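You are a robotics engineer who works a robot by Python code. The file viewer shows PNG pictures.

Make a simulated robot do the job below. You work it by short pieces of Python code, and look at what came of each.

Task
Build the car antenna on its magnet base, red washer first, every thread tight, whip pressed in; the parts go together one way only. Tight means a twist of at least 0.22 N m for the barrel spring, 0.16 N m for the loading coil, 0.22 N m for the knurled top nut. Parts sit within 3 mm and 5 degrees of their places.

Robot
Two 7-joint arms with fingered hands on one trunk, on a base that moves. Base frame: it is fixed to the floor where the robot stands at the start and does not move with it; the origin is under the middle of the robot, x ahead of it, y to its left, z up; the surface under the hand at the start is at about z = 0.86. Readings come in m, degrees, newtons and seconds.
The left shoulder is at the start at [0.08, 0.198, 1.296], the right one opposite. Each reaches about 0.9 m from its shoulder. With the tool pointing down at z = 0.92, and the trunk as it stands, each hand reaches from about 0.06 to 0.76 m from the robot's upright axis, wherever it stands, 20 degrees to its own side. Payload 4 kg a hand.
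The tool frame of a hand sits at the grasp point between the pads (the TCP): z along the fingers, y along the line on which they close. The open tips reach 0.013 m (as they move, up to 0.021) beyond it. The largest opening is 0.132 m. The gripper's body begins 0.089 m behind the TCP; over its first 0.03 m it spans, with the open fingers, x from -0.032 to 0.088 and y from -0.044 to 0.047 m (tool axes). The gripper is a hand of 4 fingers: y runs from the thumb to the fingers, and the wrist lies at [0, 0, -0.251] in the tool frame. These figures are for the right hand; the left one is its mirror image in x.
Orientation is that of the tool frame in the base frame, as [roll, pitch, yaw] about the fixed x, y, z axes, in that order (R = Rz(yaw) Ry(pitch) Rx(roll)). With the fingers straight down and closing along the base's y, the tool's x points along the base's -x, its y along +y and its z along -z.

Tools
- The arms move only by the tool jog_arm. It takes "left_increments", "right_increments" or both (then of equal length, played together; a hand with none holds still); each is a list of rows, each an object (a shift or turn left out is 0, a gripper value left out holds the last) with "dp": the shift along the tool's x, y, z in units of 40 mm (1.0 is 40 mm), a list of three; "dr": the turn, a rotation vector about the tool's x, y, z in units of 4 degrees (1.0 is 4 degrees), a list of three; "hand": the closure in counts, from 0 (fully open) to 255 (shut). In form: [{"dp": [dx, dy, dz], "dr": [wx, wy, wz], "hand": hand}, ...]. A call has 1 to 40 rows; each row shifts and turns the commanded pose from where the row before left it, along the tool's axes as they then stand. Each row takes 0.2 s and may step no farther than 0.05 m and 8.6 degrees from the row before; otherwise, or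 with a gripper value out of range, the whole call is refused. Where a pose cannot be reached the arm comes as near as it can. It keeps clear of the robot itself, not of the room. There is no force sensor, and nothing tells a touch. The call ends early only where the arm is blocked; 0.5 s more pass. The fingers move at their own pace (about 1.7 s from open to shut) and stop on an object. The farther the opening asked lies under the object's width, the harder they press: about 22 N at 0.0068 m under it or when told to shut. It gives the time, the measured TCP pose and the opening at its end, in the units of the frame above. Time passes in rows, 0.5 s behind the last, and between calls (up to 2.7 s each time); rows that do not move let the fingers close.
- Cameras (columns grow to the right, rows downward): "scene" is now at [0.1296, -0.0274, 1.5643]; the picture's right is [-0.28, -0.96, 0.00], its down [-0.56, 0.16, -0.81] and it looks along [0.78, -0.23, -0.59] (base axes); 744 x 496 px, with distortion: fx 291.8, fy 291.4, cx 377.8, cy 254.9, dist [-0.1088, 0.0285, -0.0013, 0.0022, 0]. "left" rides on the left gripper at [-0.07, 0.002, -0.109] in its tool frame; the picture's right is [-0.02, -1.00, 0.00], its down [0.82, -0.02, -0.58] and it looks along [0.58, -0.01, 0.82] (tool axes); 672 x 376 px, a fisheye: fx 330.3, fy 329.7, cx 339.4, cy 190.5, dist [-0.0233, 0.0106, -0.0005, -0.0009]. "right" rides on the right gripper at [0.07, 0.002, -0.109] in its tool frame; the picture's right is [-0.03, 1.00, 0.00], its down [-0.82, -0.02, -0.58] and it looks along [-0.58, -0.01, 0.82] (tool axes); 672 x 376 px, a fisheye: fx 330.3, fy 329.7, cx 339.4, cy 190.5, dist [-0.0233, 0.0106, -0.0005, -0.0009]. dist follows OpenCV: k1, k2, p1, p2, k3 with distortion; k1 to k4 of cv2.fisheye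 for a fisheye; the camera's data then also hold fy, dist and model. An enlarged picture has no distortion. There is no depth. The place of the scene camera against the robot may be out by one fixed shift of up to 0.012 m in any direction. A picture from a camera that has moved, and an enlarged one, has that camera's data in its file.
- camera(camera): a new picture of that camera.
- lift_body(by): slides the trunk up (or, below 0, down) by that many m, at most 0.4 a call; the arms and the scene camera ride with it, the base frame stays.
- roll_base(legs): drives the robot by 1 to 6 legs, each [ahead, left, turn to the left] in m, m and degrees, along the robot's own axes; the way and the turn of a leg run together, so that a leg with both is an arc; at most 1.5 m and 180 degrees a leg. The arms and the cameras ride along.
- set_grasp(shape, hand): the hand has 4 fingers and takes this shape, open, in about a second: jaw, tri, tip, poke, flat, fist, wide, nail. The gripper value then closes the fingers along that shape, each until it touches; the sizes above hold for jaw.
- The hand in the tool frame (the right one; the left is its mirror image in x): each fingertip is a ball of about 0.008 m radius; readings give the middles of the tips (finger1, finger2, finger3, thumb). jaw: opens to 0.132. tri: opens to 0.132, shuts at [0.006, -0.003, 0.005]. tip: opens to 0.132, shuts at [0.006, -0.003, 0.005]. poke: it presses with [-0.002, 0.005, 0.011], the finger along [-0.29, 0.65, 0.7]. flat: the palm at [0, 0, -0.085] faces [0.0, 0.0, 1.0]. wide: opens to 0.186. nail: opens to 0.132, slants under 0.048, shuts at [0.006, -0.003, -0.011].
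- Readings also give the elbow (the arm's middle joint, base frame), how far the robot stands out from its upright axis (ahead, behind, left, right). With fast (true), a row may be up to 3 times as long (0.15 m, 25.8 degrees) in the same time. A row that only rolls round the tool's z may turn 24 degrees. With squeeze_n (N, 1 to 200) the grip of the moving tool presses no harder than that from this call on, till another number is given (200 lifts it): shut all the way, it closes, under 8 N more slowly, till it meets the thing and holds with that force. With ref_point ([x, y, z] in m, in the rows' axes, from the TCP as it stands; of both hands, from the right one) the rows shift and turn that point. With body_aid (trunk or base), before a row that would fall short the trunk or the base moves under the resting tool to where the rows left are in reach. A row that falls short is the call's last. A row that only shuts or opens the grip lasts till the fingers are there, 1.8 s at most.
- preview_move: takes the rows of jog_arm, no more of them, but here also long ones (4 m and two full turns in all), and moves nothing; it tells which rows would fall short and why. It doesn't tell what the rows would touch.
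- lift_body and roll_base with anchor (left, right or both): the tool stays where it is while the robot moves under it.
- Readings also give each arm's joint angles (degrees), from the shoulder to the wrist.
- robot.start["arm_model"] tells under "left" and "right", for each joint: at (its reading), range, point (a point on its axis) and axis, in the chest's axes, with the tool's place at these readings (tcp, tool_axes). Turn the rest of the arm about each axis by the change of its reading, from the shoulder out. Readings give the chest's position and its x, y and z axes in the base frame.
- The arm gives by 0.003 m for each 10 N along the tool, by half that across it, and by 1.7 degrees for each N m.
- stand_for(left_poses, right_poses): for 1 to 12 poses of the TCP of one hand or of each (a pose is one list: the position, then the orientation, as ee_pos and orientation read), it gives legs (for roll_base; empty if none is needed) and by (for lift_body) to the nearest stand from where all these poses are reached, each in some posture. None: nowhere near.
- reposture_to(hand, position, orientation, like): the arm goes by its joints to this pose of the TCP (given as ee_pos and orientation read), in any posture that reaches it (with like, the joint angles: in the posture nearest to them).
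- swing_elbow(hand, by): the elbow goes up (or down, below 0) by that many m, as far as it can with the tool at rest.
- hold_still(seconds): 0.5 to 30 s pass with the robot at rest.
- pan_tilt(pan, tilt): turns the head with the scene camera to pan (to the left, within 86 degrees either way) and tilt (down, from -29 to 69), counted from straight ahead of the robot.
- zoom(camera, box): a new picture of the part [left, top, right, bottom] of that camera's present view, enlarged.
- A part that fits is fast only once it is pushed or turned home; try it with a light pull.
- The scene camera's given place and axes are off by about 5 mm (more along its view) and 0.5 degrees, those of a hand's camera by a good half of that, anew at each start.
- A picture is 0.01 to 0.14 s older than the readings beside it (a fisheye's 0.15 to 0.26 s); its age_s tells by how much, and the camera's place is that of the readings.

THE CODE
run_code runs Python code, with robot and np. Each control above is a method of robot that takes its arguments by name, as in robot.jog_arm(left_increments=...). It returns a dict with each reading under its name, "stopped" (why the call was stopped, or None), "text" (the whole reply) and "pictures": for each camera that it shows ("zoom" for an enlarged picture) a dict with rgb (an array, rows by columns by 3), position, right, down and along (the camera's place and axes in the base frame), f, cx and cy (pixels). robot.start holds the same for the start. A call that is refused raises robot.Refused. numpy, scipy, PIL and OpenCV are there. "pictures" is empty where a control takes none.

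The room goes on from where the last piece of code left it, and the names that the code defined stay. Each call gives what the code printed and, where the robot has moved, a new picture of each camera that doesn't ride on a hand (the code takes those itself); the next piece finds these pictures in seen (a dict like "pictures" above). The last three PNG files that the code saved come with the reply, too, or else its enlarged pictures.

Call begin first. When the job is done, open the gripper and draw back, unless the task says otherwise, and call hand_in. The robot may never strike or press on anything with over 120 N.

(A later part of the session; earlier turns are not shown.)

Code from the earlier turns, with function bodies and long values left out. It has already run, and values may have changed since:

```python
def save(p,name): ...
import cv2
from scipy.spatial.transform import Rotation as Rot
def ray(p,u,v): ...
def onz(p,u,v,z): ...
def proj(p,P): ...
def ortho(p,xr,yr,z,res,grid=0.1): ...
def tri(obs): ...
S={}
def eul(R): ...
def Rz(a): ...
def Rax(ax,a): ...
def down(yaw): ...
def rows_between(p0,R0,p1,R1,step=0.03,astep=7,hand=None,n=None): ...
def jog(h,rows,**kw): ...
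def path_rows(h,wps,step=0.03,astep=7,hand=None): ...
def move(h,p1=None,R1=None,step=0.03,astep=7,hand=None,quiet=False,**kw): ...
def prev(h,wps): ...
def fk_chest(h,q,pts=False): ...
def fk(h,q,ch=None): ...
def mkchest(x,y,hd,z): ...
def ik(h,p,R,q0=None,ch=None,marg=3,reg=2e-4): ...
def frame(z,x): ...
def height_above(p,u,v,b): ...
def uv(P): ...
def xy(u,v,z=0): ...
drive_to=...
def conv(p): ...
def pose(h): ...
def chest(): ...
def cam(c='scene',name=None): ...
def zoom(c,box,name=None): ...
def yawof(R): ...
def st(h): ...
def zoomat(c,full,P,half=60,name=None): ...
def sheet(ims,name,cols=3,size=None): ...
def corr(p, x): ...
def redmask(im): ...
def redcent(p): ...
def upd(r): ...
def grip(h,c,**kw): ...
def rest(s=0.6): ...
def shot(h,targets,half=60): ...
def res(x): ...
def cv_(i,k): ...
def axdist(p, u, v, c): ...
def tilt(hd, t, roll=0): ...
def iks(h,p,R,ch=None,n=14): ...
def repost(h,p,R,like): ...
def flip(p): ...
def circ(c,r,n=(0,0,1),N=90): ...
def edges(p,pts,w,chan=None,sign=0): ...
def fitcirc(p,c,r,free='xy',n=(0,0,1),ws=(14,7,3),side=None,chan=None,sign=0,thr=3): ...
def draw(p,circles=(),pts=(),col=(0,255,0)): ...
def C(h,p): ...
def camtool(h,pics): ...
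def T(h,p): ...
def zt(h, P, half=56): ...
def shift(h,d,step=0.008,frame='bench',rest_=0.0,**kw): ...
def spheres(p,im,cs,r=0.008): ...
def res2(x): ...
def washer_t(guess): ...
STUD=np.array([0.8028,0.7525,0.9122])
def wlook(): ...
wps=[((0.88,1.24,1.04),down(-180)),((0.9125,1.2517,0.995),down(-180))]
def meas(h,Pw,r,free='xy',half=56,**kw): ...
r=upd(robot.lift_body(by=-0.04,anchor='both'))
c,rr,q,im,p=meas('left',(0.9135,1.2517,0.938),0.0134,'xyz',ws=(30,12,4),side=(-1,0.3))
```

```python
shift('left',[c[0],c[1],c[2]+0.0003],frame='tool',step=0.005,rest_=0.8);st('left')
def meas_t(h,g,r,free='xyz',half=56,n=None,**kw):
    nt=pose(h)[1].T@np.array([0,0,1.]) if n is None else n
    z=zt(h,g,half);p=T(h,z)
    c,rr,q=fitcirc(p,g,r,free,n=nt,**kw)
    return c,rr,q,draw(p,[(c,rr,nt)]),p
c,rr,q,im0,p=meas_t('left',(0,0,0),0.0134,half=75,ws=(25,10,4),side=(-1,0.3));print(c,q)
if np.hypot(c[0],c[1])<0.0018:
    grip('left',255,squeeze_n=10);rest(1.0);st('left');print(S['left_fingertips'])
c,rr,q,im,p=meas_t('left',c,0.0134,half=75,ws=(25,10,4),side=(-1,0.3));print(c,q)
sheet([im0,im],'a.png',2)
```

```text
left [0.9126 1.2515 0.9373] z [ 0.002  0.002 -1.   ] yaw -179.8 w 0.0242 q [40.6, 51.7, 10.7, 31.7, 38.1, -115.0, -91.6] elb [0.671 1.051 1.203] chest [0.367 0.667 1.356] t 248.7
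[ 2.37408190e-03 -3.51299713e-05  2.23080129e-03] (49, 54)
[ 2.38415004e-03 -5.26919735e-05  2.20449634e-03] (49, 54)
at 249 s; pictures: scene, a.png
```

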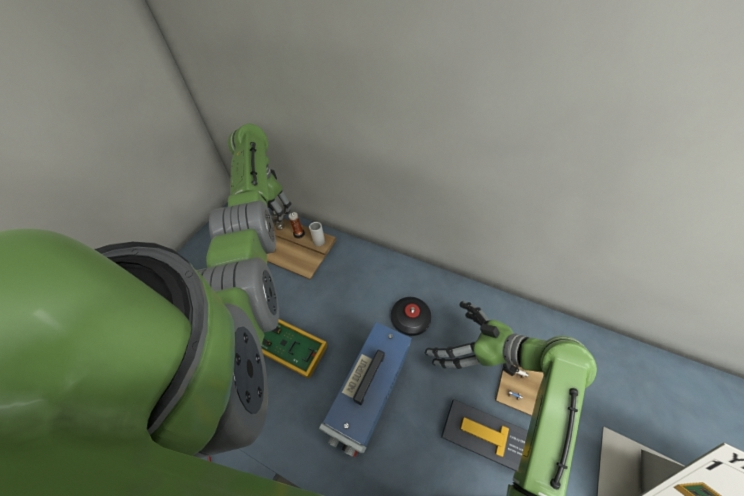

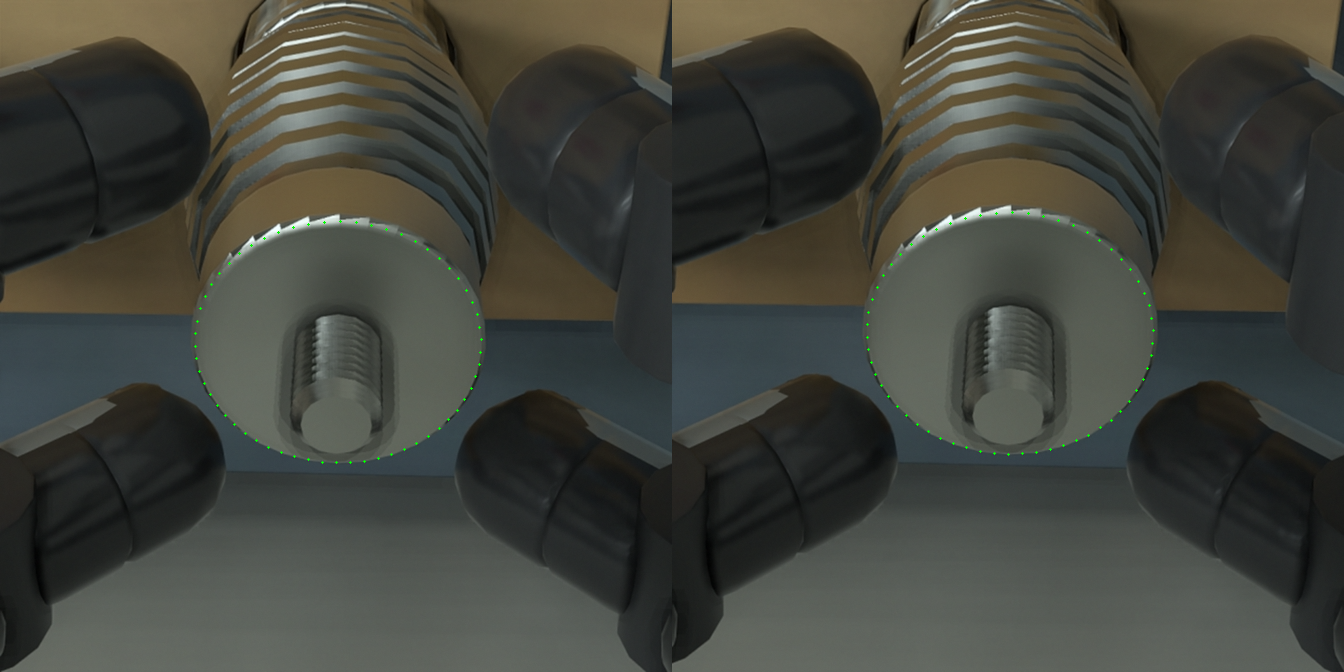

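```python
c,rr,q,im0,p=meas_t('left',(0.0007,0,-0.0005),0.0132,'xyr',half=75,ws=(8,4),side=(-1,0.3));print(c,rr,q)
if np.hypot(c[0],c[1])<0.0018:
    grip('left',255,squeeze_n=10);rest(1.0);st('left');print(S['left_fingertips'])
c,rr,q,im,p=meas_t('left',c,0.0132,'xyr',half=75,ws=(15,8,4),side=(-1,0.3));print(c,rr,q)
sheet([im0,im],'a.png',2)
```

```text
[ 6.48347974e-04 -8.28178739e-05 -5.00000000e-04] 0.013074173153864924 (48, 54)
left [0.9124 1.2509 0.9382] z [ 0.002  0.002 -1.   ] yaw -179.8 w 0.0 q [40.6, 51.6, 10.7, 31.7, 38.1, -115.0, -91.6] elb [0.671 1.051 1.203] chest [0.367 0.667 1.356] t 251.0
[[-0.0179, 0.0053, 0.0049], [0.0179, 0.0058, 0.0047], [0.0183, -0.0066, 0.0041], [-0.0189, -0.0056, 0.0051]]
[ 0.00156841 -0.0008058  -0.0005    ] 0.013457872901607992 (40, 48)
at 251 s; pictures: scene, a.png
```

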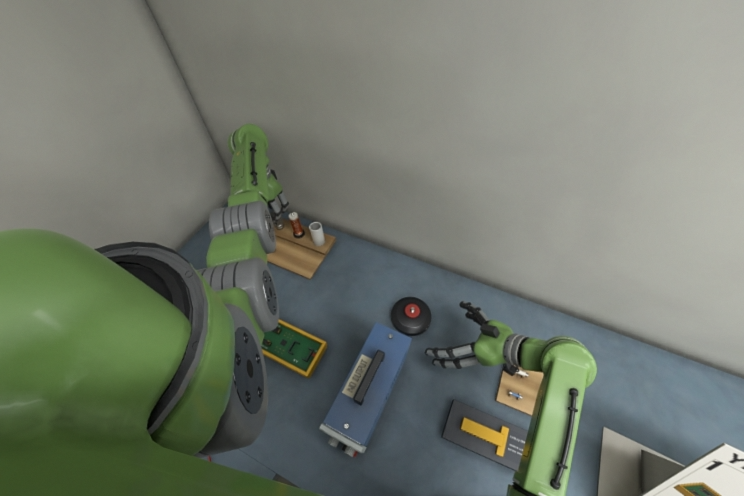

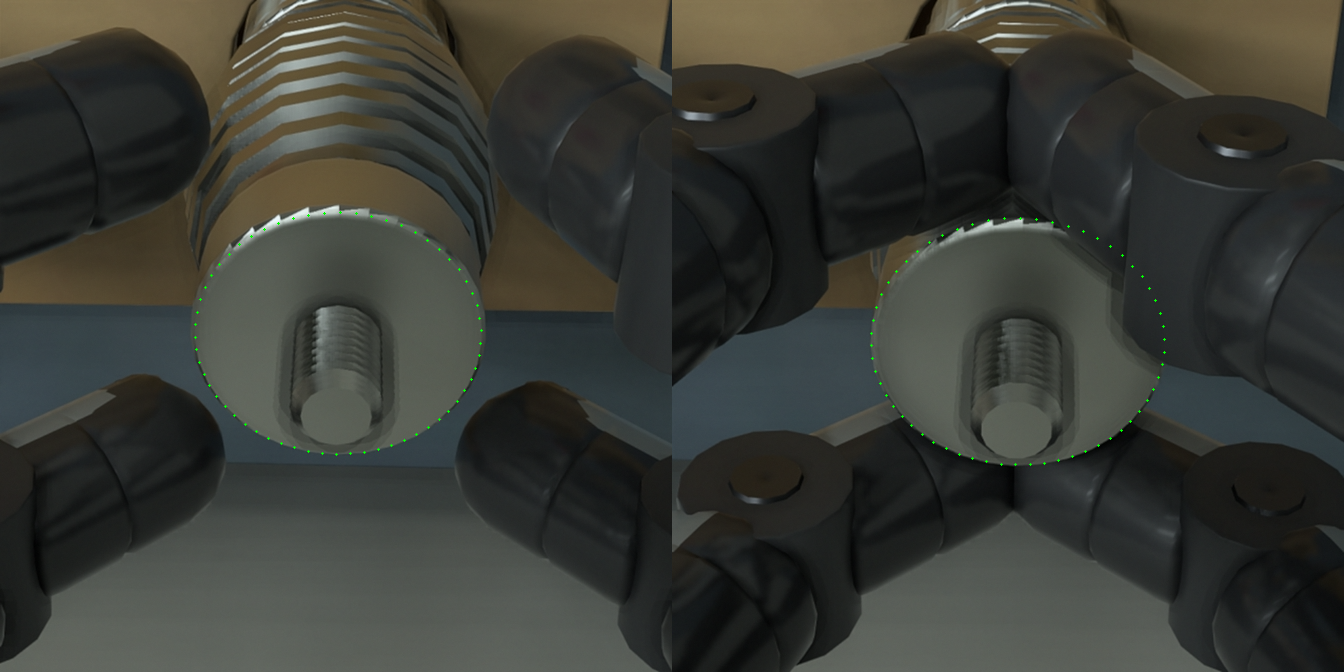

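```python
shift('left',[0,0,0.014],step=0.003);shift('left',[0,0,0.01],step=0.005,rest_=0.8);st('left');print(S['left_fingertips'])
c,rr,q,im,p=meas_t('left',c,0.0133,'xy',half=95,ws=(15,8,4),side=(-1,0.0));print(c,rr,q)
Rz_=shot('right',dict(w=(0.913,1.25,0.93,30)))
sheet([im,flip(Rz_['w'])],'a.png',2)
```

```text
left [0.9115 1.2502 0.9616] z [ 0.002  0.002 -1.   ] yaw -179.8 w 0.0 q [40.6, 49.8, 15.4, 32.6, 41.3, -120.8, -88.4] elb [0.676 1.053 1.209] chest [0.367 0.667 1.356] t 254.1
[[-0.0177, 0.0069, 0.0052], [0.0179, 0.0058, 0.0047], [0.0186, -0.006, 0.0044], [-0.0189, -0.0056, 0.0051]]
[ 0.00144828 -0.00063406 -0.0005    ] 0.0133 (36, 44)
at 255 s; pictures: scene, a.png
```

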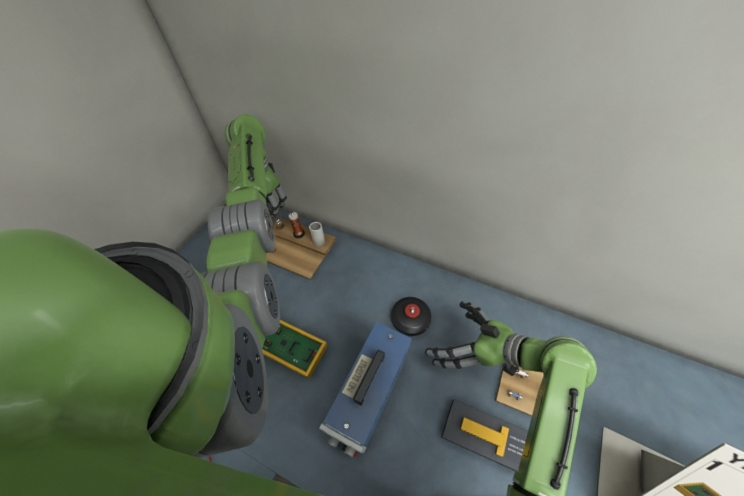

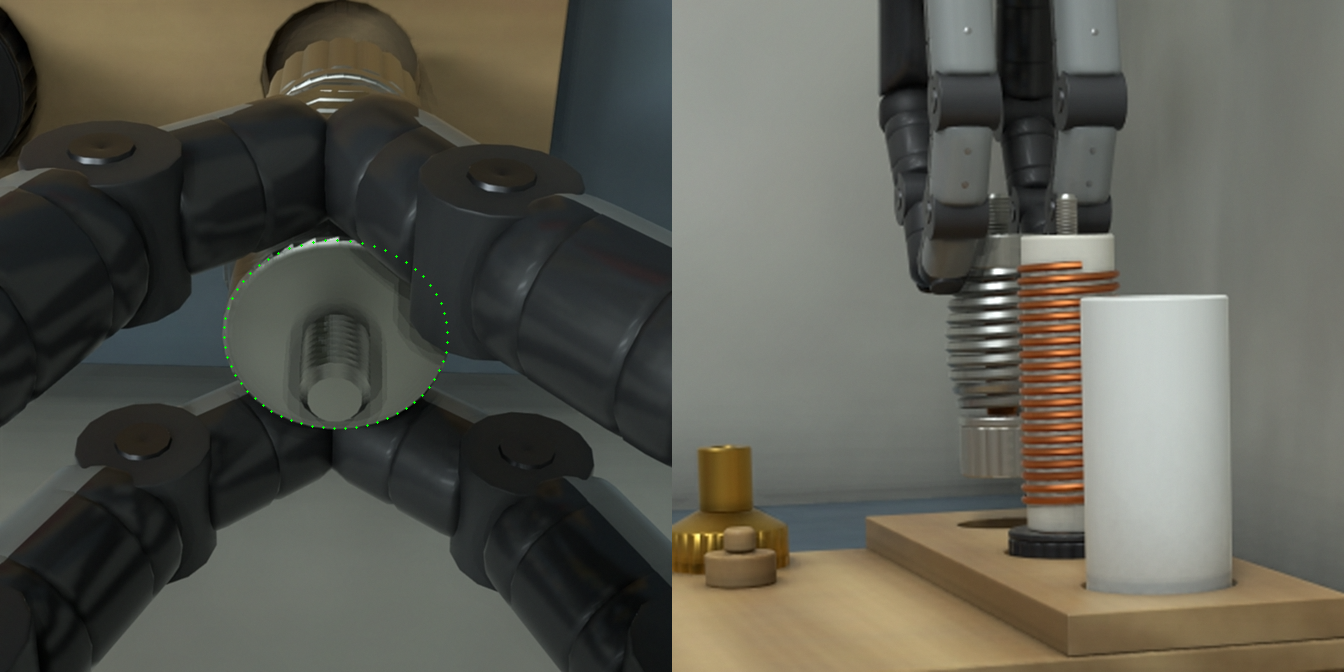

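```python
SC=c.copy()
wps=[((0.905,1.25,1.0),None),((0.81,1.24,1.01),None),((0.80,1.10,1.01),down(-160))]
r=prev('left',wps)
jog('left',path_rows('left',wps,0.015,7));st('left')
upd(robot.lift_body(by=0.06,anchor='both'));st('left');st('right')
drive_to(0.31,0.655,None,anchor='both');st('left');st('right')
wps=[((0.80,0.95,1.02),down(-110)),((0.803,0.7525,1.005),down(-105))]
r=prev('left',wps)
```

```text
every row is in reach
left fingertips at the last pose, as now bent (base frame): [[1.288, 0.38, 1.007], [1.323, 0.371, 1.007], [1.327, 0.381, 1.008], [1.291, 0.391, 1.007]]
left [0.7981 1.1031 1.0128] z [-0.007 -0.001 -1.   ] yaw -160.2 w 0.0 q [35.0, -13.8, 83.7, 42.8, 60.3, -148.4, -44.1] elb [0.553 0.937 1.18 ] chest [0.366 0.667 1.366] t 259.8
left [0.7987 1.1038 1.0104] z [-0.006 -0.    -1.   ] yaw -160.2 w 0.0 q [35.0, -14.1, 79.3, 44.6, 55.2, -141.9, -49.2] elb [0.551 0.931 1.195] chest [0.367 0.668 1.396] t 262.2
right [0.7677 0.645  0.9414] z [ 0.196  0.718 -0.668] yaw 74.9 w 0.1318 q [0.2, -43.8, 61.7, 76.0, 77.0, -98.6, -137.5] elb [0.41  0.469 1.124] chest [0.367 0.668 1.396] t 262.2
robot 0.6515 0.3265 -38.8 [0.315 0.657]
left [0.8031 1.1054 1.0089] z [-0.008  0.001 -1.   ] yaw -160.3 w 0.0 q [32.4, 1.2, 69.8, 36.4, 51.9, -137.4, -49.9] elb [0.542 0.944 1.206] chest [0.316 0.658 1.396] t 264.2
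right [0.7716 0.6453 0.9404] z [ 0.196  0.718 -0.668] yaw 74.8 w 0.1318 q [-1.7, -31.6, 59.6, 66.7, 76.1, -97.5, -136.0] elb [0.409 0.458 1.12 ] chest [0.316 0.658 1.396] t 264.2
every row is in reach
left fingertips at the last pose, as now bent (base frame): [[1.082, 0.087, 1.001], [1.11, 0.11, 1.001], [1.104, 0.119, 1.002], [1.075, 0.095, 1.001]]
at 264 s; pictures: scene
```

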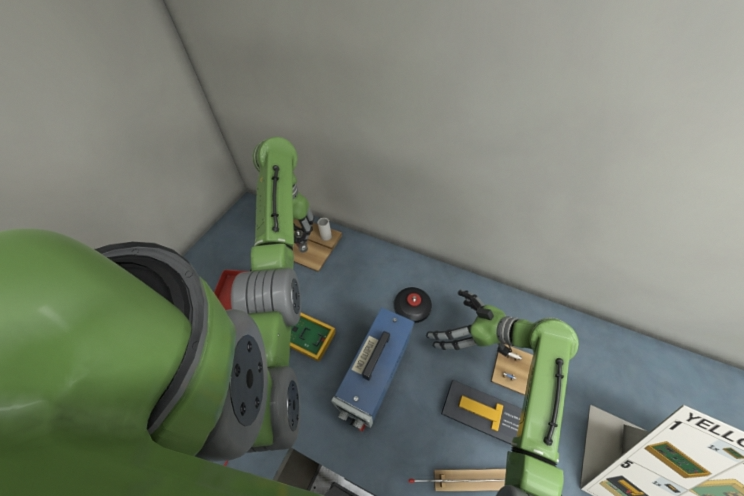

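```python
jog('left',path_rows('left',wps,0.02,7));rest(0.8);st('left')
Q1=shot('right',dict(w=(0.803,0.7525,0.955,95)));t1=pose('left')
move('left',(0.803,0.7525,1.005),down(-15),astep=8);rest(0.5)
Q2=shot('right',dict(w=(0.803,0.7525,0.955,95)));t2=pose('left')
sheet([flip(Q1['w']),flip(Q2['w'])],'a.png',2)
c,rr,q,im,p=meas_t('left',SC,0.0133,'xy',half=110,ws=(15,8,4),side=(-1,0.0));print(c,rr,q)
sheet([im],'b.png')
```

```text
left [0.7996 0.7493 1.0061] z [ 0.008  0.002 -1.   ] yaw -105.2 w 0.0 q [-13.7, -20.2, 90.1, 37.2, 50.7, -135.8, 50.2] elb [0.503 0.825 1.205] chest [0.313 0.656 1.384] t 269.6
left [0.8039 0.7548 1.0047] z [-0.008 -0.002 -1.   ] yaw -14.8 w 0.0 q [-12.8, -18.0, 90.3, 35.1, 52.4, -137.6, 141.1] elb [0.51  0.824 1.202] chest [0.314 0.657 1.376] t 273.2
[ 0.00119403 -0.00074243 -0.0005    ] 0.0133 (31, 44)
at 274 s; pictures: scene, a.png, b.png
```

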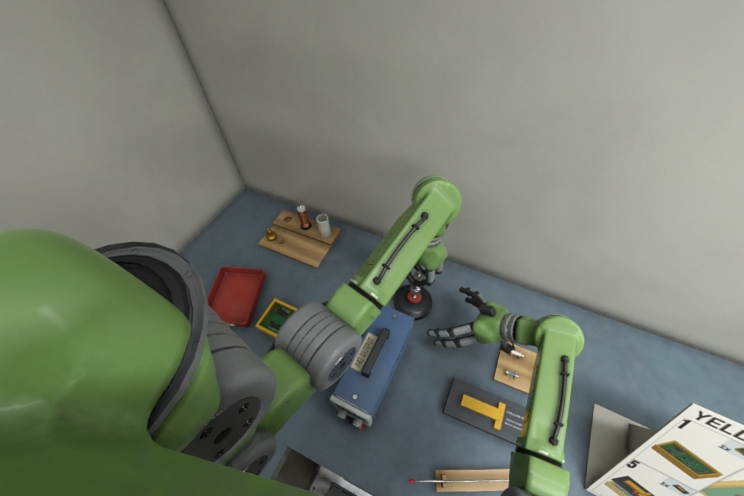

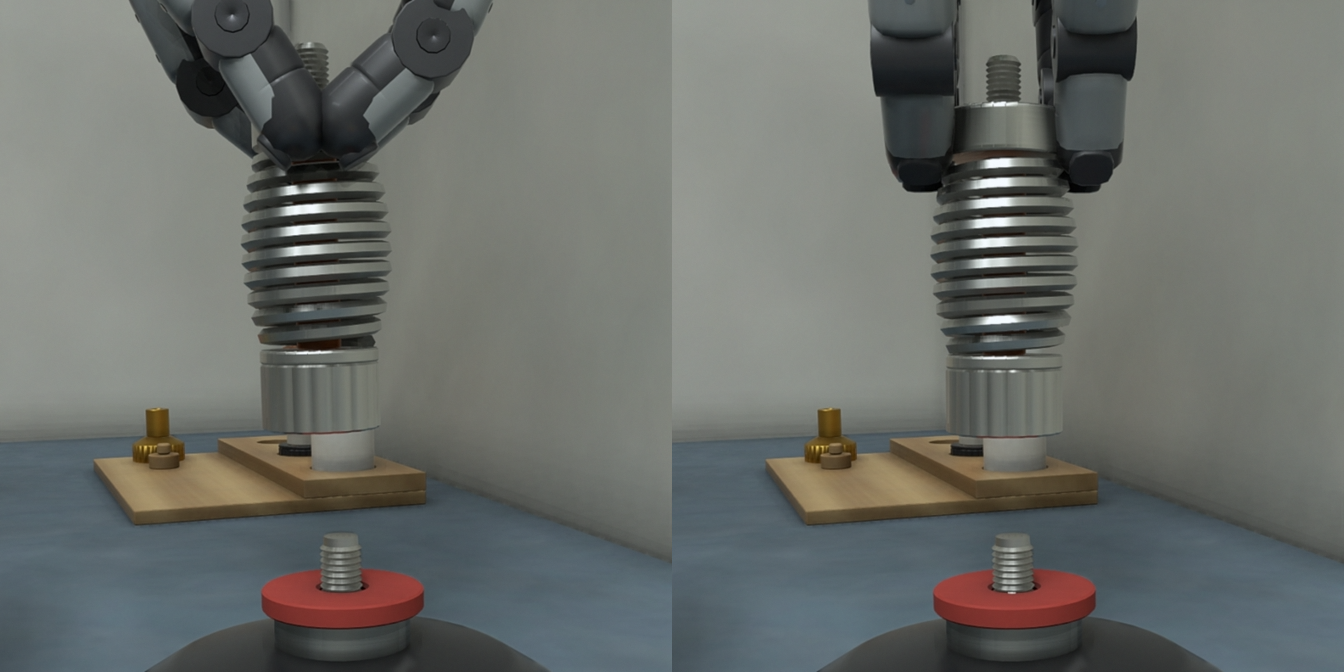

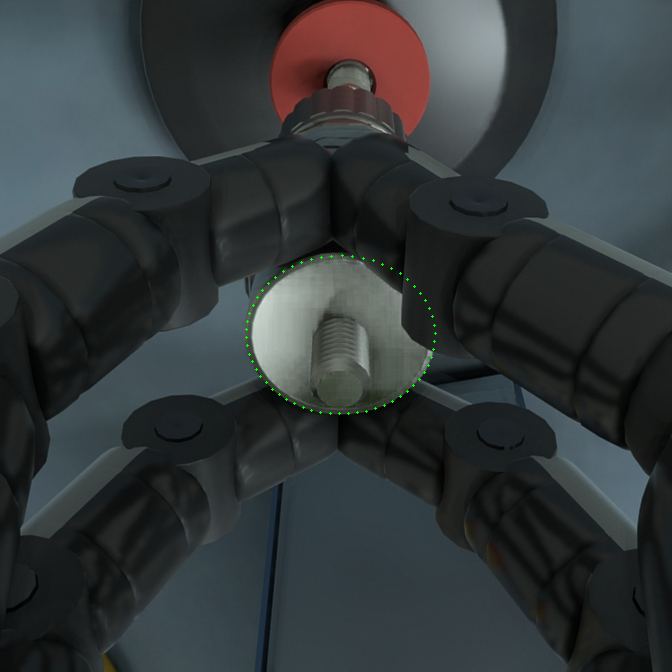

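```python
def lat(p,u,v,c):
    # signed sideways offset (to the picture's right) from the vertical through c, and height
    o,d=ray(p,u,v);f=np.array([c[0]-o[0],c[1]-o[1],0]);D=np.linalg.norm(f);f/=D;s_=np.array([f[1],-f[0],0])
    P=o+d*D/(d@f);return (P-o)@s_,P[2],s_
def tool_of(t,P): return t[1].T@(np.array(P)-t[0])
for Q,t,pts in [(Q1,t1,dict(stud=(340.5,538),boss=(341.5,640),bot=(321.5,432),mid=(316.5,255),top=(312,45))),(Q2,t2,dict(stud=(340.5,538),boss=(341.5,640),bot=(333,435),mid=(332.5,255),top=(331.5,57)))]:
    p=flip(Q['w'])
    for n,px in pts.items():
        a,z_,s_=lat(p,*px,STUD);
        Pt=t[0]+t[1][:,2]*(t[0][2]-z_)
        print(n,round(a*1e3,2),round(z_,4),'tool axis at that height',round((Pt-STUD)@s_*1e3,2))
    print('side dir in tool',(t[1].T@s_).round(3))
```

```text
stud 1.16 0.9114 tool axis at that height -1.53
boss 1.03 0.8873 tool axis at that height -1.36
bot -2.78 0.9359 tool axis at that height -1.7
mid -3.21 0.9755 tool axis at that height -1.97
top -3.4 1.0206 tool axis at that height -2.28
side dir in tool [-0.024  1.     0.007]
stud 1.17 0.9114 tool axis at that height -0.25
boss 1.04 0.8873 tool axis at that height -0.45
bot -0.17 0.9351 tool axis at that height -0.04
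mid 0.36 0.9754 tool axis at that height 0.31
top 0.81 1.018 tool axis at that height 0.67
side dir in tool [-1.    -0.027 -0.009]
at 274 s; pictures: none, as the robot has not moved
```

```python
AX=np.array([0.0012,-0.00075,0.0])
def reorient(h,R1,ref):
    p_,R_=pose(h);rv=Rot.from_matrix(R_.T@R1).as_rotvec();n=max(1,int(np.ceil(np.degrees(np.linalg.norm(rv))/7)))
    return jog(h,[{'dr':(np.degrees(rv)/n/4).tolist()}]*n,ref_point=[float(x) for x in ref])
reorient('left',down(-15),AX+[0,0,0.07]);rest(0.8);st('left')
def wash_t():
    c,rr,q,im,p=meas('left',(STUD[0],STUD[1],0.8993),0.0188,'xy',half=75,ws=(25,10,4),chan=lambda im:(im[...,0]-im[...,1])/(im.sum(2)+30)*200,sign=-1,side=(-0.3,0.35),thr=8)
    return c,q,im
c,q,im=wash_t();print(c,q)
tp,tR=pose('left');nt=tR.T@np.array([0,0,1.])
bot=AX+[0,0,0.0695]
d=(c+nt*(0.9122+0.004-0.8993))-bot;print(d)
shift('left',d,frame='tool',step=0.006,rest_=0.8);st('left')
c,q,im=wash_t();print(c,q)
Q=shot('right',dict(w=(0.803,0.7525,0.915,56)))
sheet([im,flip(Q['w'])],'a.png',2)
```

```text
left [0.8033 0.7535 1.0054] z [ 0.01  -0.004 -1.   ] yaw -14.7 w 0.0 q [-12.9, -19.3, 90.5, 36.6, 51.7, -136.8, 140.7] elb [0.504 0.826 1.199] chest [0.314 0.657 1.376] t 275.9
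[-5.11685895e-06 -1.05776195e-03  1.06093347e-01] (18, 18)
[-0.00138209 -0.00033726  0.0196943 ]
left [0.8039 0.754  0.9856] z [ 0.01  -0.004 -1.   ] yaw -14.7 w 0.0 q [-12.8, -18.9, 87.3, 38.2, 50.2, -134.6, 139.0] elb [0.508 0.825 1.185] chest [0.313 0.657 1.372] t 277.9
[ 0.00065943 -0.00214402  0.08629047] (18, 18)
at 279 s; pictures: scene, a.png
```

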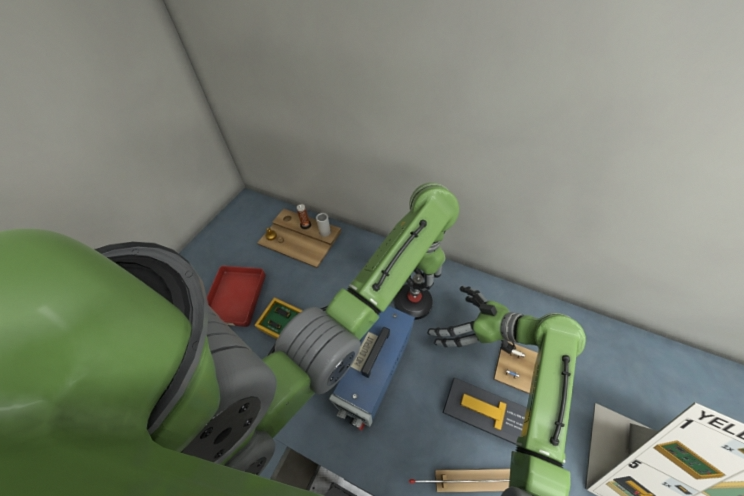

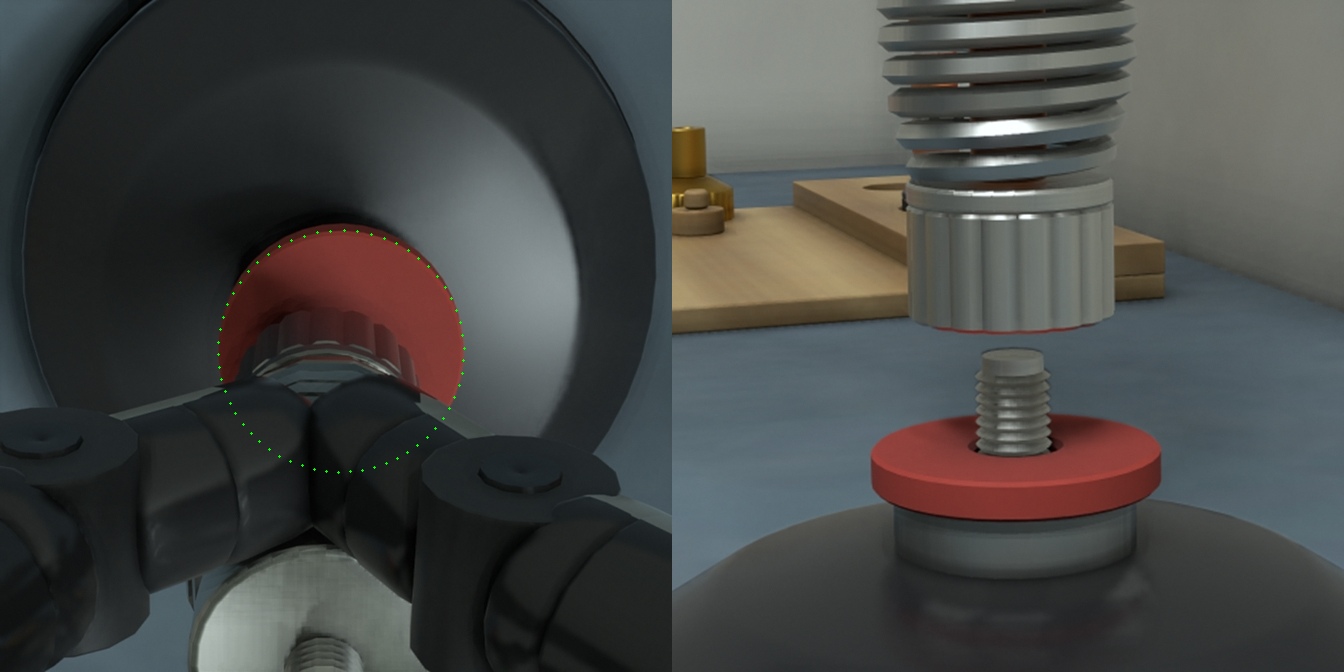

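```python
def slook(name='a.png',P=(0.803,0.7525,0.915),half=56):
    rest(0.6)
    tp,tR=pose('left');z=zt('left',tR.T@(np.array([STUD[0],STUD[1],0.905])-tp),50)
    Q=shot('right',dict(w=P),half);st('left')
    sheet([z,flip(Q['w'])],name,2);return z,Q
shift('left',[0.0,-0.0013,0.0042],frame='tool',step=0.006);z,Q=slook()
```

```text
left [0.8056 0.7521 0.9814] z [ 0.01  -0.004 -1.   ] yaw -14.7 w 0.0 q [-13.0, -18.8, 86.5, 38.4, 49.6, -133.7, 138.6] elb [0.505 0.826 1.183] chest [0.313 0.657 1.372] t 280.7
at 281 s; pictures: scene, a.png
```

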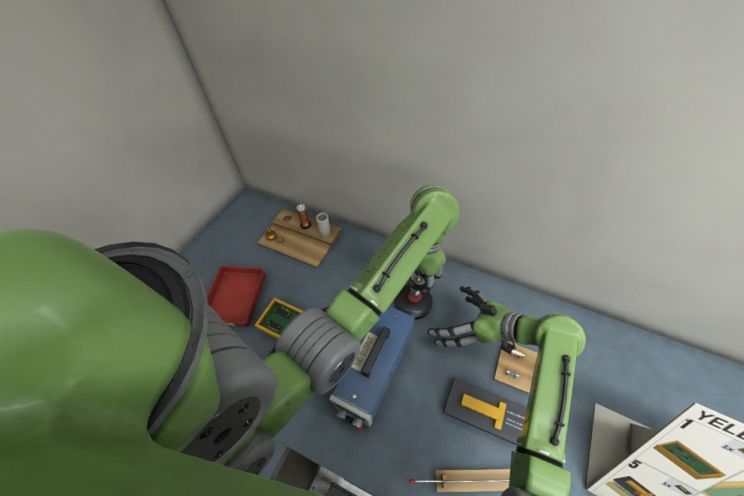

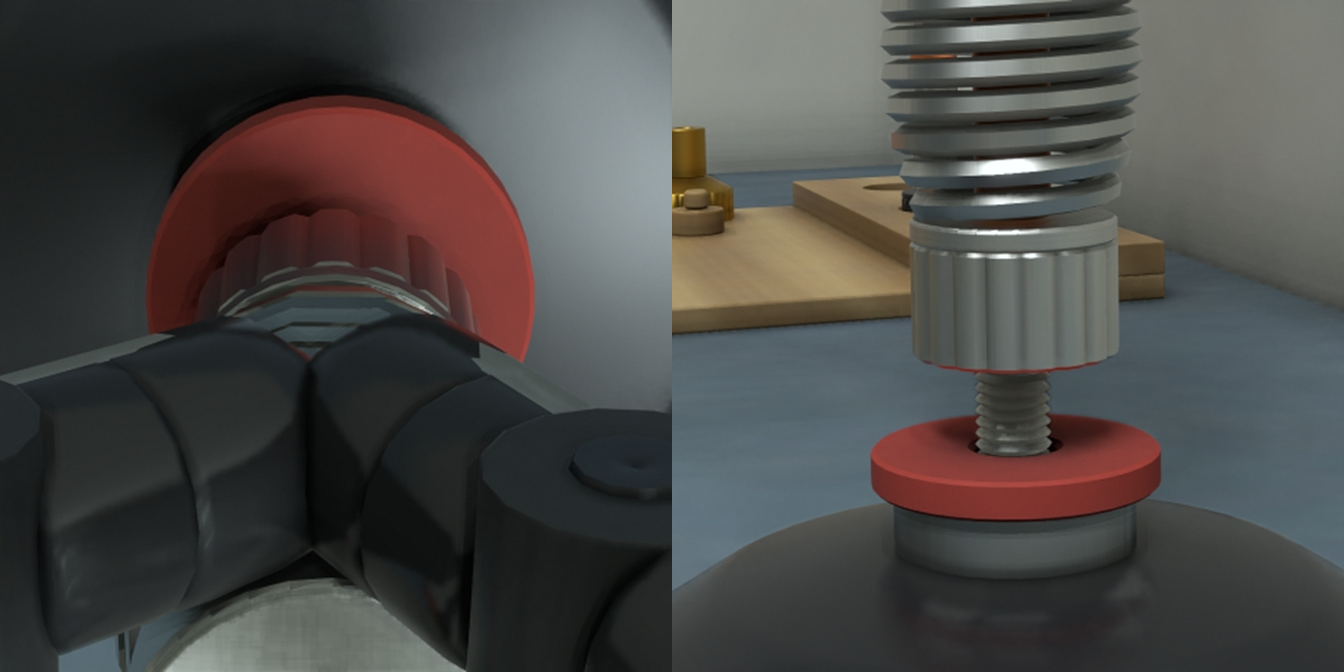

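```python
shift('left',[0.0003,0,0.004],frame='tool',step=0.001);z,Q=slook()
c,rr,q,im,p=meas_t('left',SC,0.0133,'xy',half=75,ws=(15,8,4),side=(-1,0.0));print(c,rr,q)
```

```text
left [0.8046 0.7521 0.9788] z [ 0.01  -0.004 -1.   ] yaw -14.7 w 0.0 q [-13.0, -18.9, 86.0, 38.7, 49.2, -133.1, 138.2] elb [0.505 0.823 1.182] chest [0.313 0.657 1.372] t 283.2
[ 0.00099942 -0.00064788 -0.0005    ] 0.0133 (40, 43)
at 283 s; pictures: scene, a.png
```

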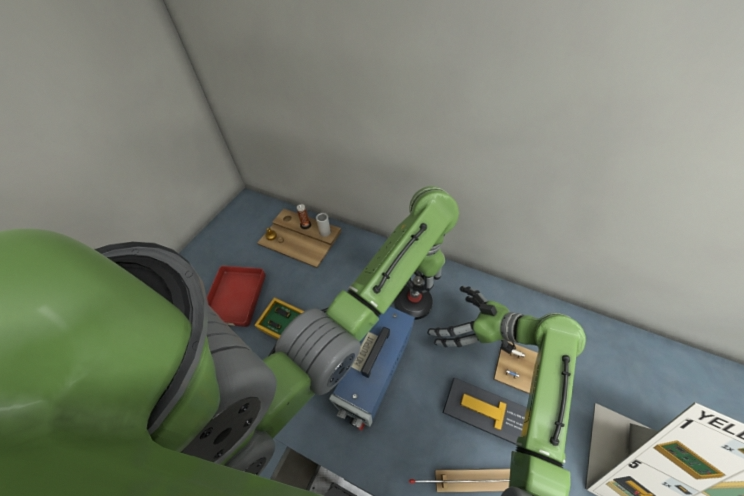

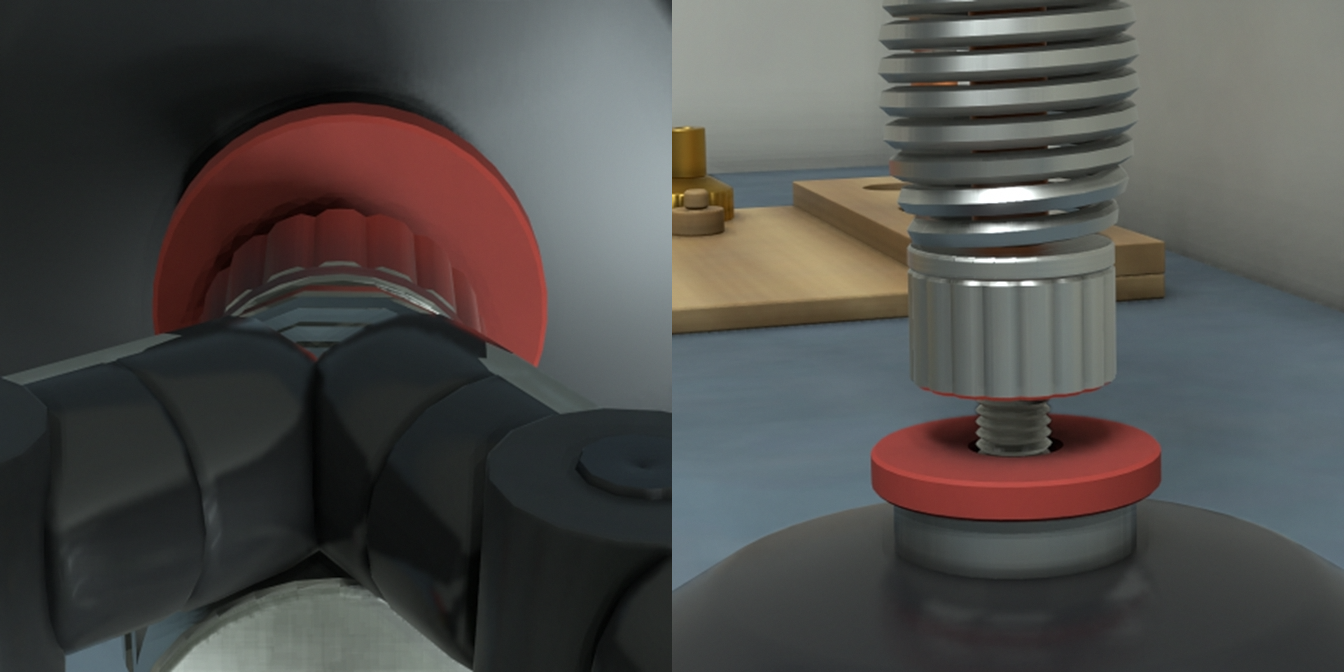

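```python
shift('left',[0,0,0.002],frame='tool',step=0.001);z,Q=slook()
c,rr,q,im,p=meas_t('left',SC,0.0133,'xy',half=75,ws=(15,8,4),side=(-1,0.0));print(c,rr,q)
```

```text
left [0.8051 0.7523 0.975 ] z [ 0.01  -0.004 -1.   ] yaw -14.7 w 0.0 q [-13.1, -18.8, 85.7, 38.7, 48.9, -132.8, 138.1] elb [0.505 0.827 1.182] chest [0.313 0.657 1.372] t 285.4
[ 0.0009635  -0.00069386 -0.0005    ] 0.0133 (40, 43)
at 285 s; pictures: scene, a.png
```

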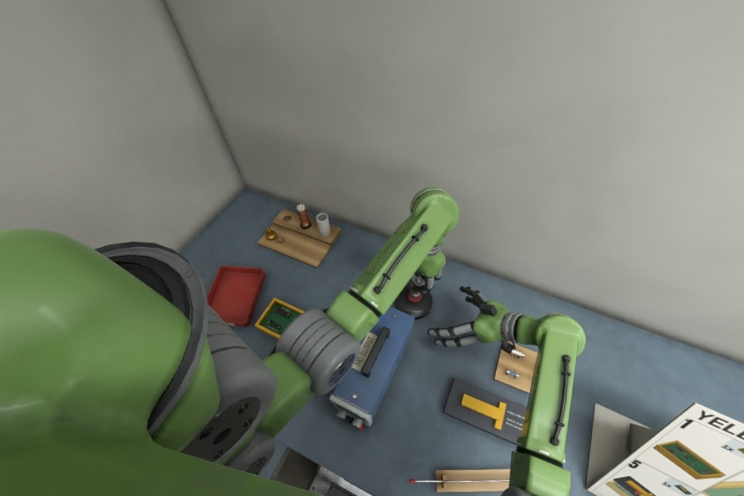

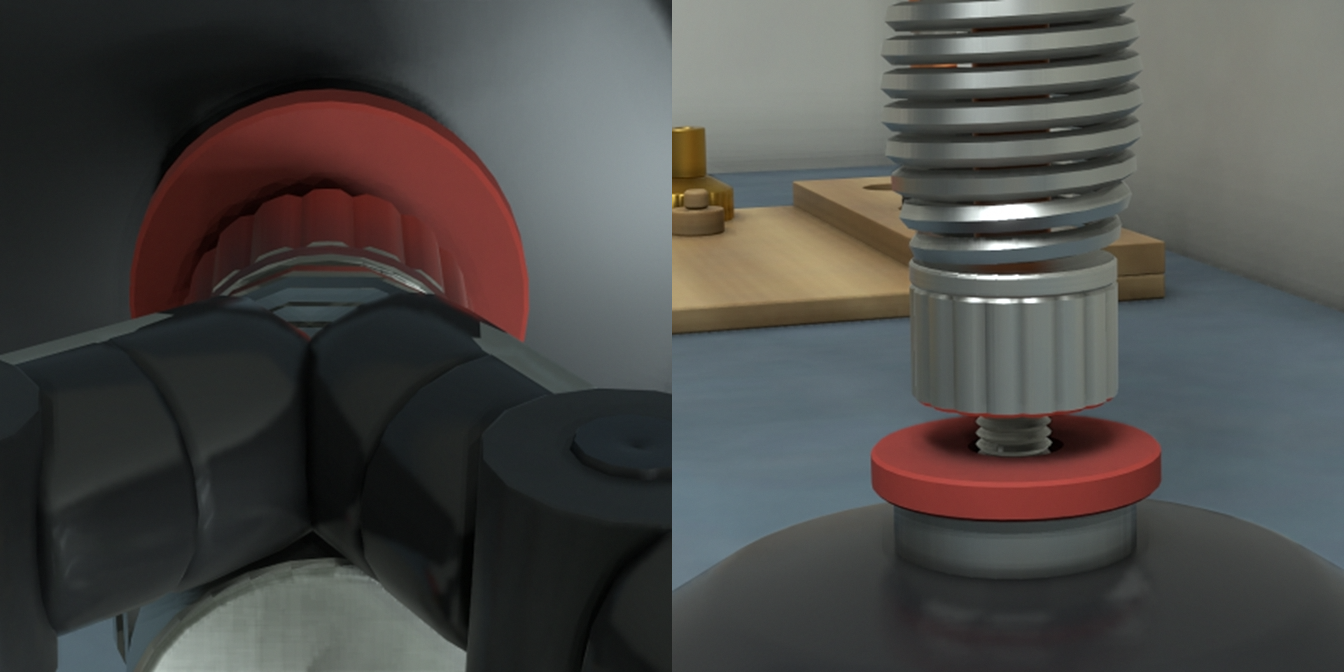

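```python
def track(a,b,box,sr=60):
    x0,y0,x1,y1=box;A=cv2.cvtColor(np.ascontiguousarray(a['rgb']),cv2.COLOR_RGB2GRAY);Bm=cv2.cvtColor(np.ascontiguousarray(b['rgb']),cv2.COLOR_RGB2GRAY)
    X0,Y0=max(0,x0-sr),max(0,y0-sr);m=cv2.matchTemplate(Bm[Y0:y1+sr,X0:x1+sr],A[y0:y1,x0:x1],cv2.TM_CCOEFF_NORMED)
    _,mx,_,(i,j)=cv2.minMaxLoc(m)
    def sub(l,c_,r): 
        d=l-2*c_+r; return 0 if d==0 else 0.5*(l-r)/d
    dx=sub(m[j,i-1],m[j,i],m[j,i+1]) if 0<i<m.shape[1]-1 else 0;dy=sub(m[j-1,i],m[j,i],m[j+1,i]) if 0<j<m.shape[0]-1 else 0
    return np.array([X0+i+dx-x0,Y0+j+dy-y0]),mx
ref=flip(Q['w'])
for k in range(2):
    shift('left',[0,0,0.0015],frame='tool',step=0.001);z,Q=slook()
    d1,m1=track(ref,flip(Q['w']),(245,200,440,330));d0,m0=track(ref,flip(Q['w']),(190,450,500,590))
    c,rr,q,im,p=meas_t('left',SC,0.0133,'xy',half=75,ws=(15,8,4),side=(-1,0.0))
    print('spring moved mm',((d1-d0)/7.7).round(2),round(m1,2),round(m0,2),'in hand',c.round(4))
    if (d1-d0)[1]/7.7<1.5*(k+1)-1.0: break
```

```text
left [0.8045 0.7519 0.9744] z [ 0.01  -0.004 -1.   ] yaw -14.7 w 0.0 q [-13.1, -18.9, 85.6, 38.8, 48.8, -132.6, 137.9] elb [0.505 0.829 1.18 ] chest [0.313 0.658 1.372] t 287.3
spring moved mm [-0.37  0.97] 0.99 0.99 in hand [ 0.001  -0.0004 -0.0005]
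left [0.8045 0.7519 0.9741] z [ 0.01  -0.003 -1.   ] yaw -14.7 w 0.0 q [-13.1, -18.7, 85.4, 38.7, 48.7, -132.5, 137.8] elb [0.504 0.827 1.18 ] chest [0.313 0.656 1.371] t 289.3
spring moved mm [-0.27  1.05] 0.98 0.99 in hand [ 0.0011 -0.0005 -0.0005]
at 289 s; pictures: scene, a.png
```

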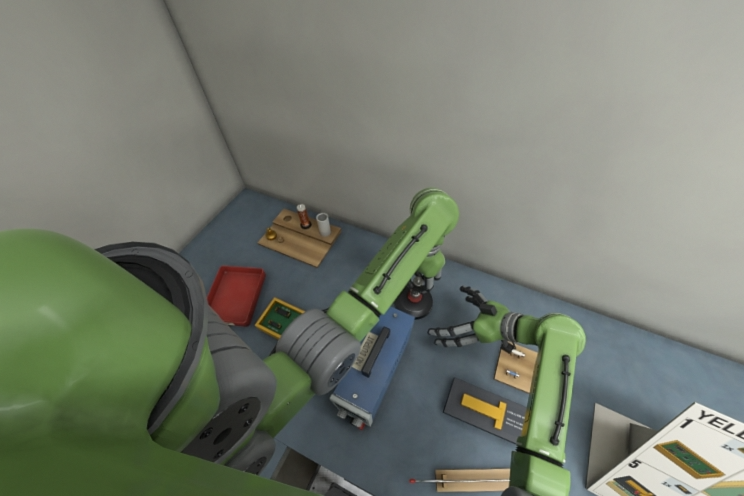

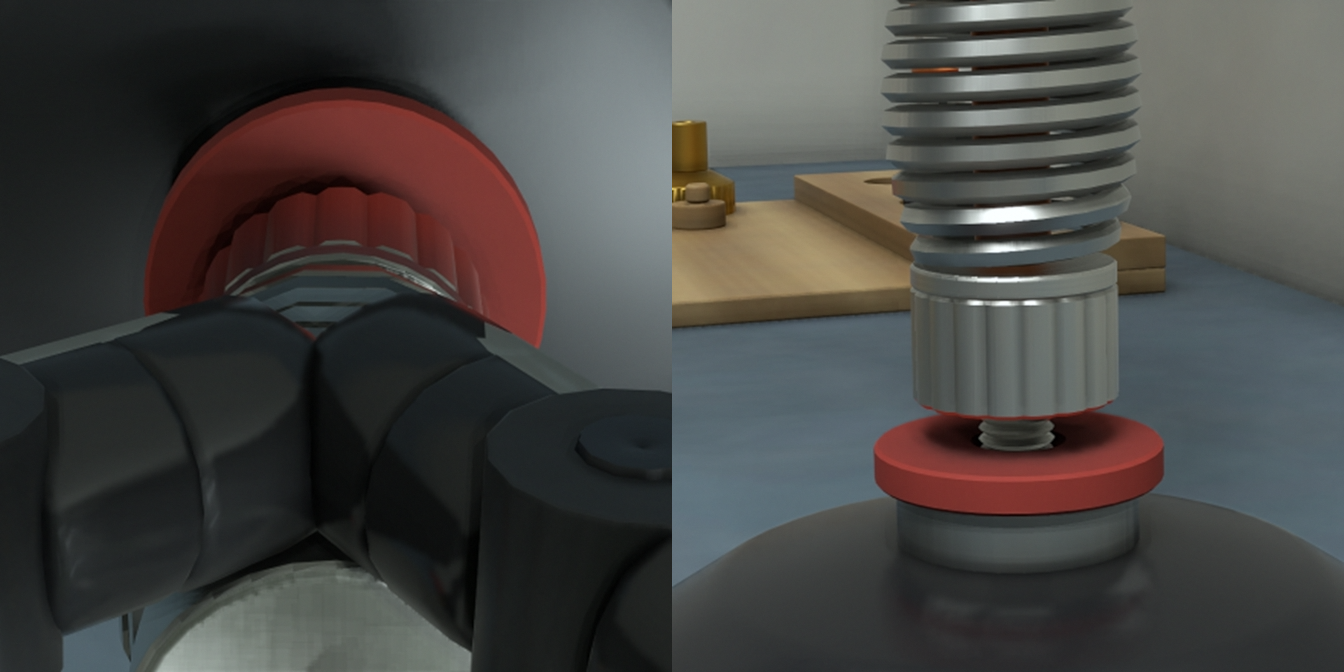

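```python
def twist(h,deg,ref,pitch=0.0015,per=8.0,**kw):
    n=max(1,int(np.ceil(abs(deg)/per-1e-9)))
    rows=[{'dr':[0,0,deg/n/4],'dp':[0,0,pitch*deg/360/n/0.04]}]*n
    return jog(h,rows,ref_point=[float(x) for x in ref],**kw)
def rlook(P=(0.803,0.7525,0.915),half=56):
    return flip(shot('right',dict(w=P),half)['w'])
AX=np.array([0.0011,-0.0006,0])
ims=[]
for k in range(2):
    twist('left',96,AX);ims.append(rlook());st('left')
sheet(ims,'a.png',2)
```

```text
left [0.8043 0.7526 0.9738] z [ 0.004  0.    -1.   ] yaw -110.6 w 0.0 q [-13.2, -14.5, 73.6, 51.1, 55.3, -142.0, 48.9] elb [0.512 0.824 1.154] chest [0.314 0.657 1.373] t 292.9
left [0.8037 0.7518 0.9737] z [ 0.011  0.002 -1.   ] yaw 153.3 w 0.0 q [-13.5, -10.5, 62.2, 62.6, 61.6, -150.2, -40.5] elb [0.514 0.822 1.134] chest [0.315 0.657 1.376] t 296.5
at 296 s; pictures: scene, a.png
```

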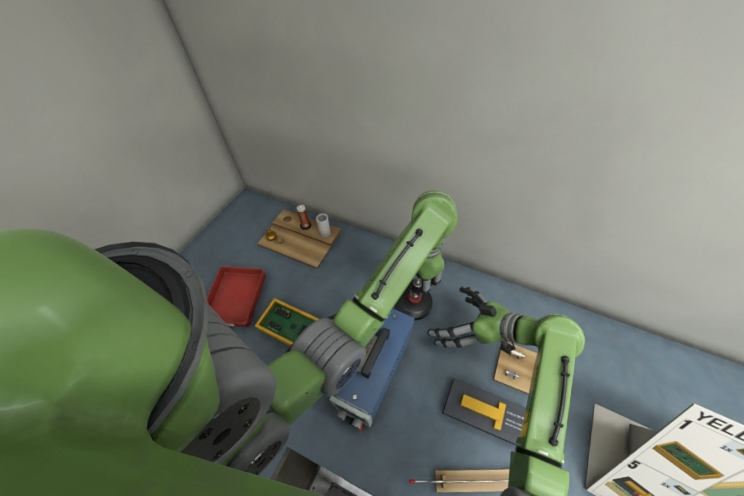

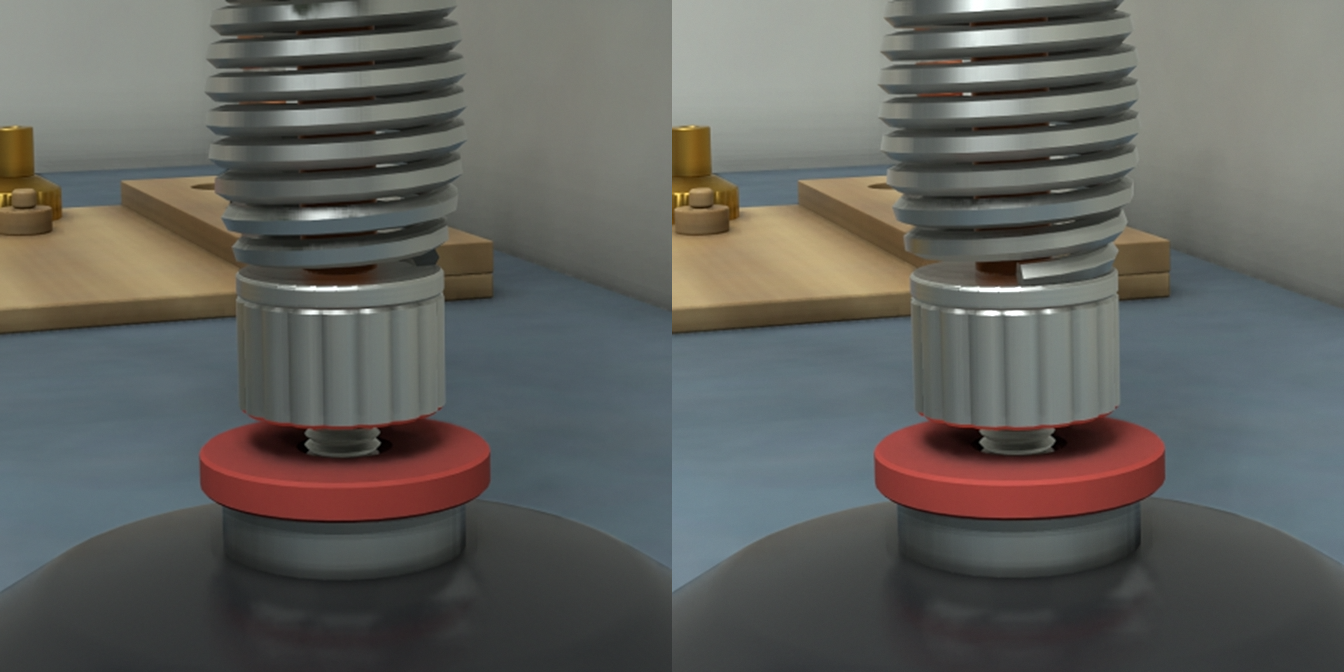

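```python
grip('left',205);rest(0.5);st('left')
i0=rlook()
upd(robot.lift_body(by=0.05,anchor='both'));st('left')
upd(robot.swing_elbow(hand='left',by=0.05));st('left')
c,rr,q,im,p=meas_t('left',(0,0,-0.0005),0.0133,'xy',half=75,ws=(25,10,4),side=(-1,0.0));print(c,rr,q)
sheet([im,i0],'a.png',2)
```

```text
left [0.8012 0.751  0.9725] z [ 0.008  0.004 -1.   ] yaw 153.5 w 0.0272 q [-13.5, -10.6, 62.1, 62.5, 61.6, -150.1, -40.6] elb [0.514 0.822 1.134] chest [0.314 0.657 1.375] t 298.2
left [0.8006 0.7508 0.9723] z [ 0.008  0.004 -1.   ] yaw 153.5 w 0.0272 q [-13.5, -11.0, 58.2, 61.7, 53.0, -139.1, -49.2] elb [0.51  0.825 1.16 ] chest [0.314 0.657 1.413] t 300.6
left [0.8015 0.7499 0.9725] z [ 0.005 -0.005 -1.   ] yaw 153.3 w 0.0272 q [-13.3, -16.8, 72.0, 45.1, 43.3, -124.1, -59.2] elb [0.499 0.825 1.206] chest [0.314 0.657 1.432] t 301.8
[-0.00228707 -0.00177287 -0.0005    ] 0.0133 (6, 20)
at 302 s; pictures: scene, a.png
```

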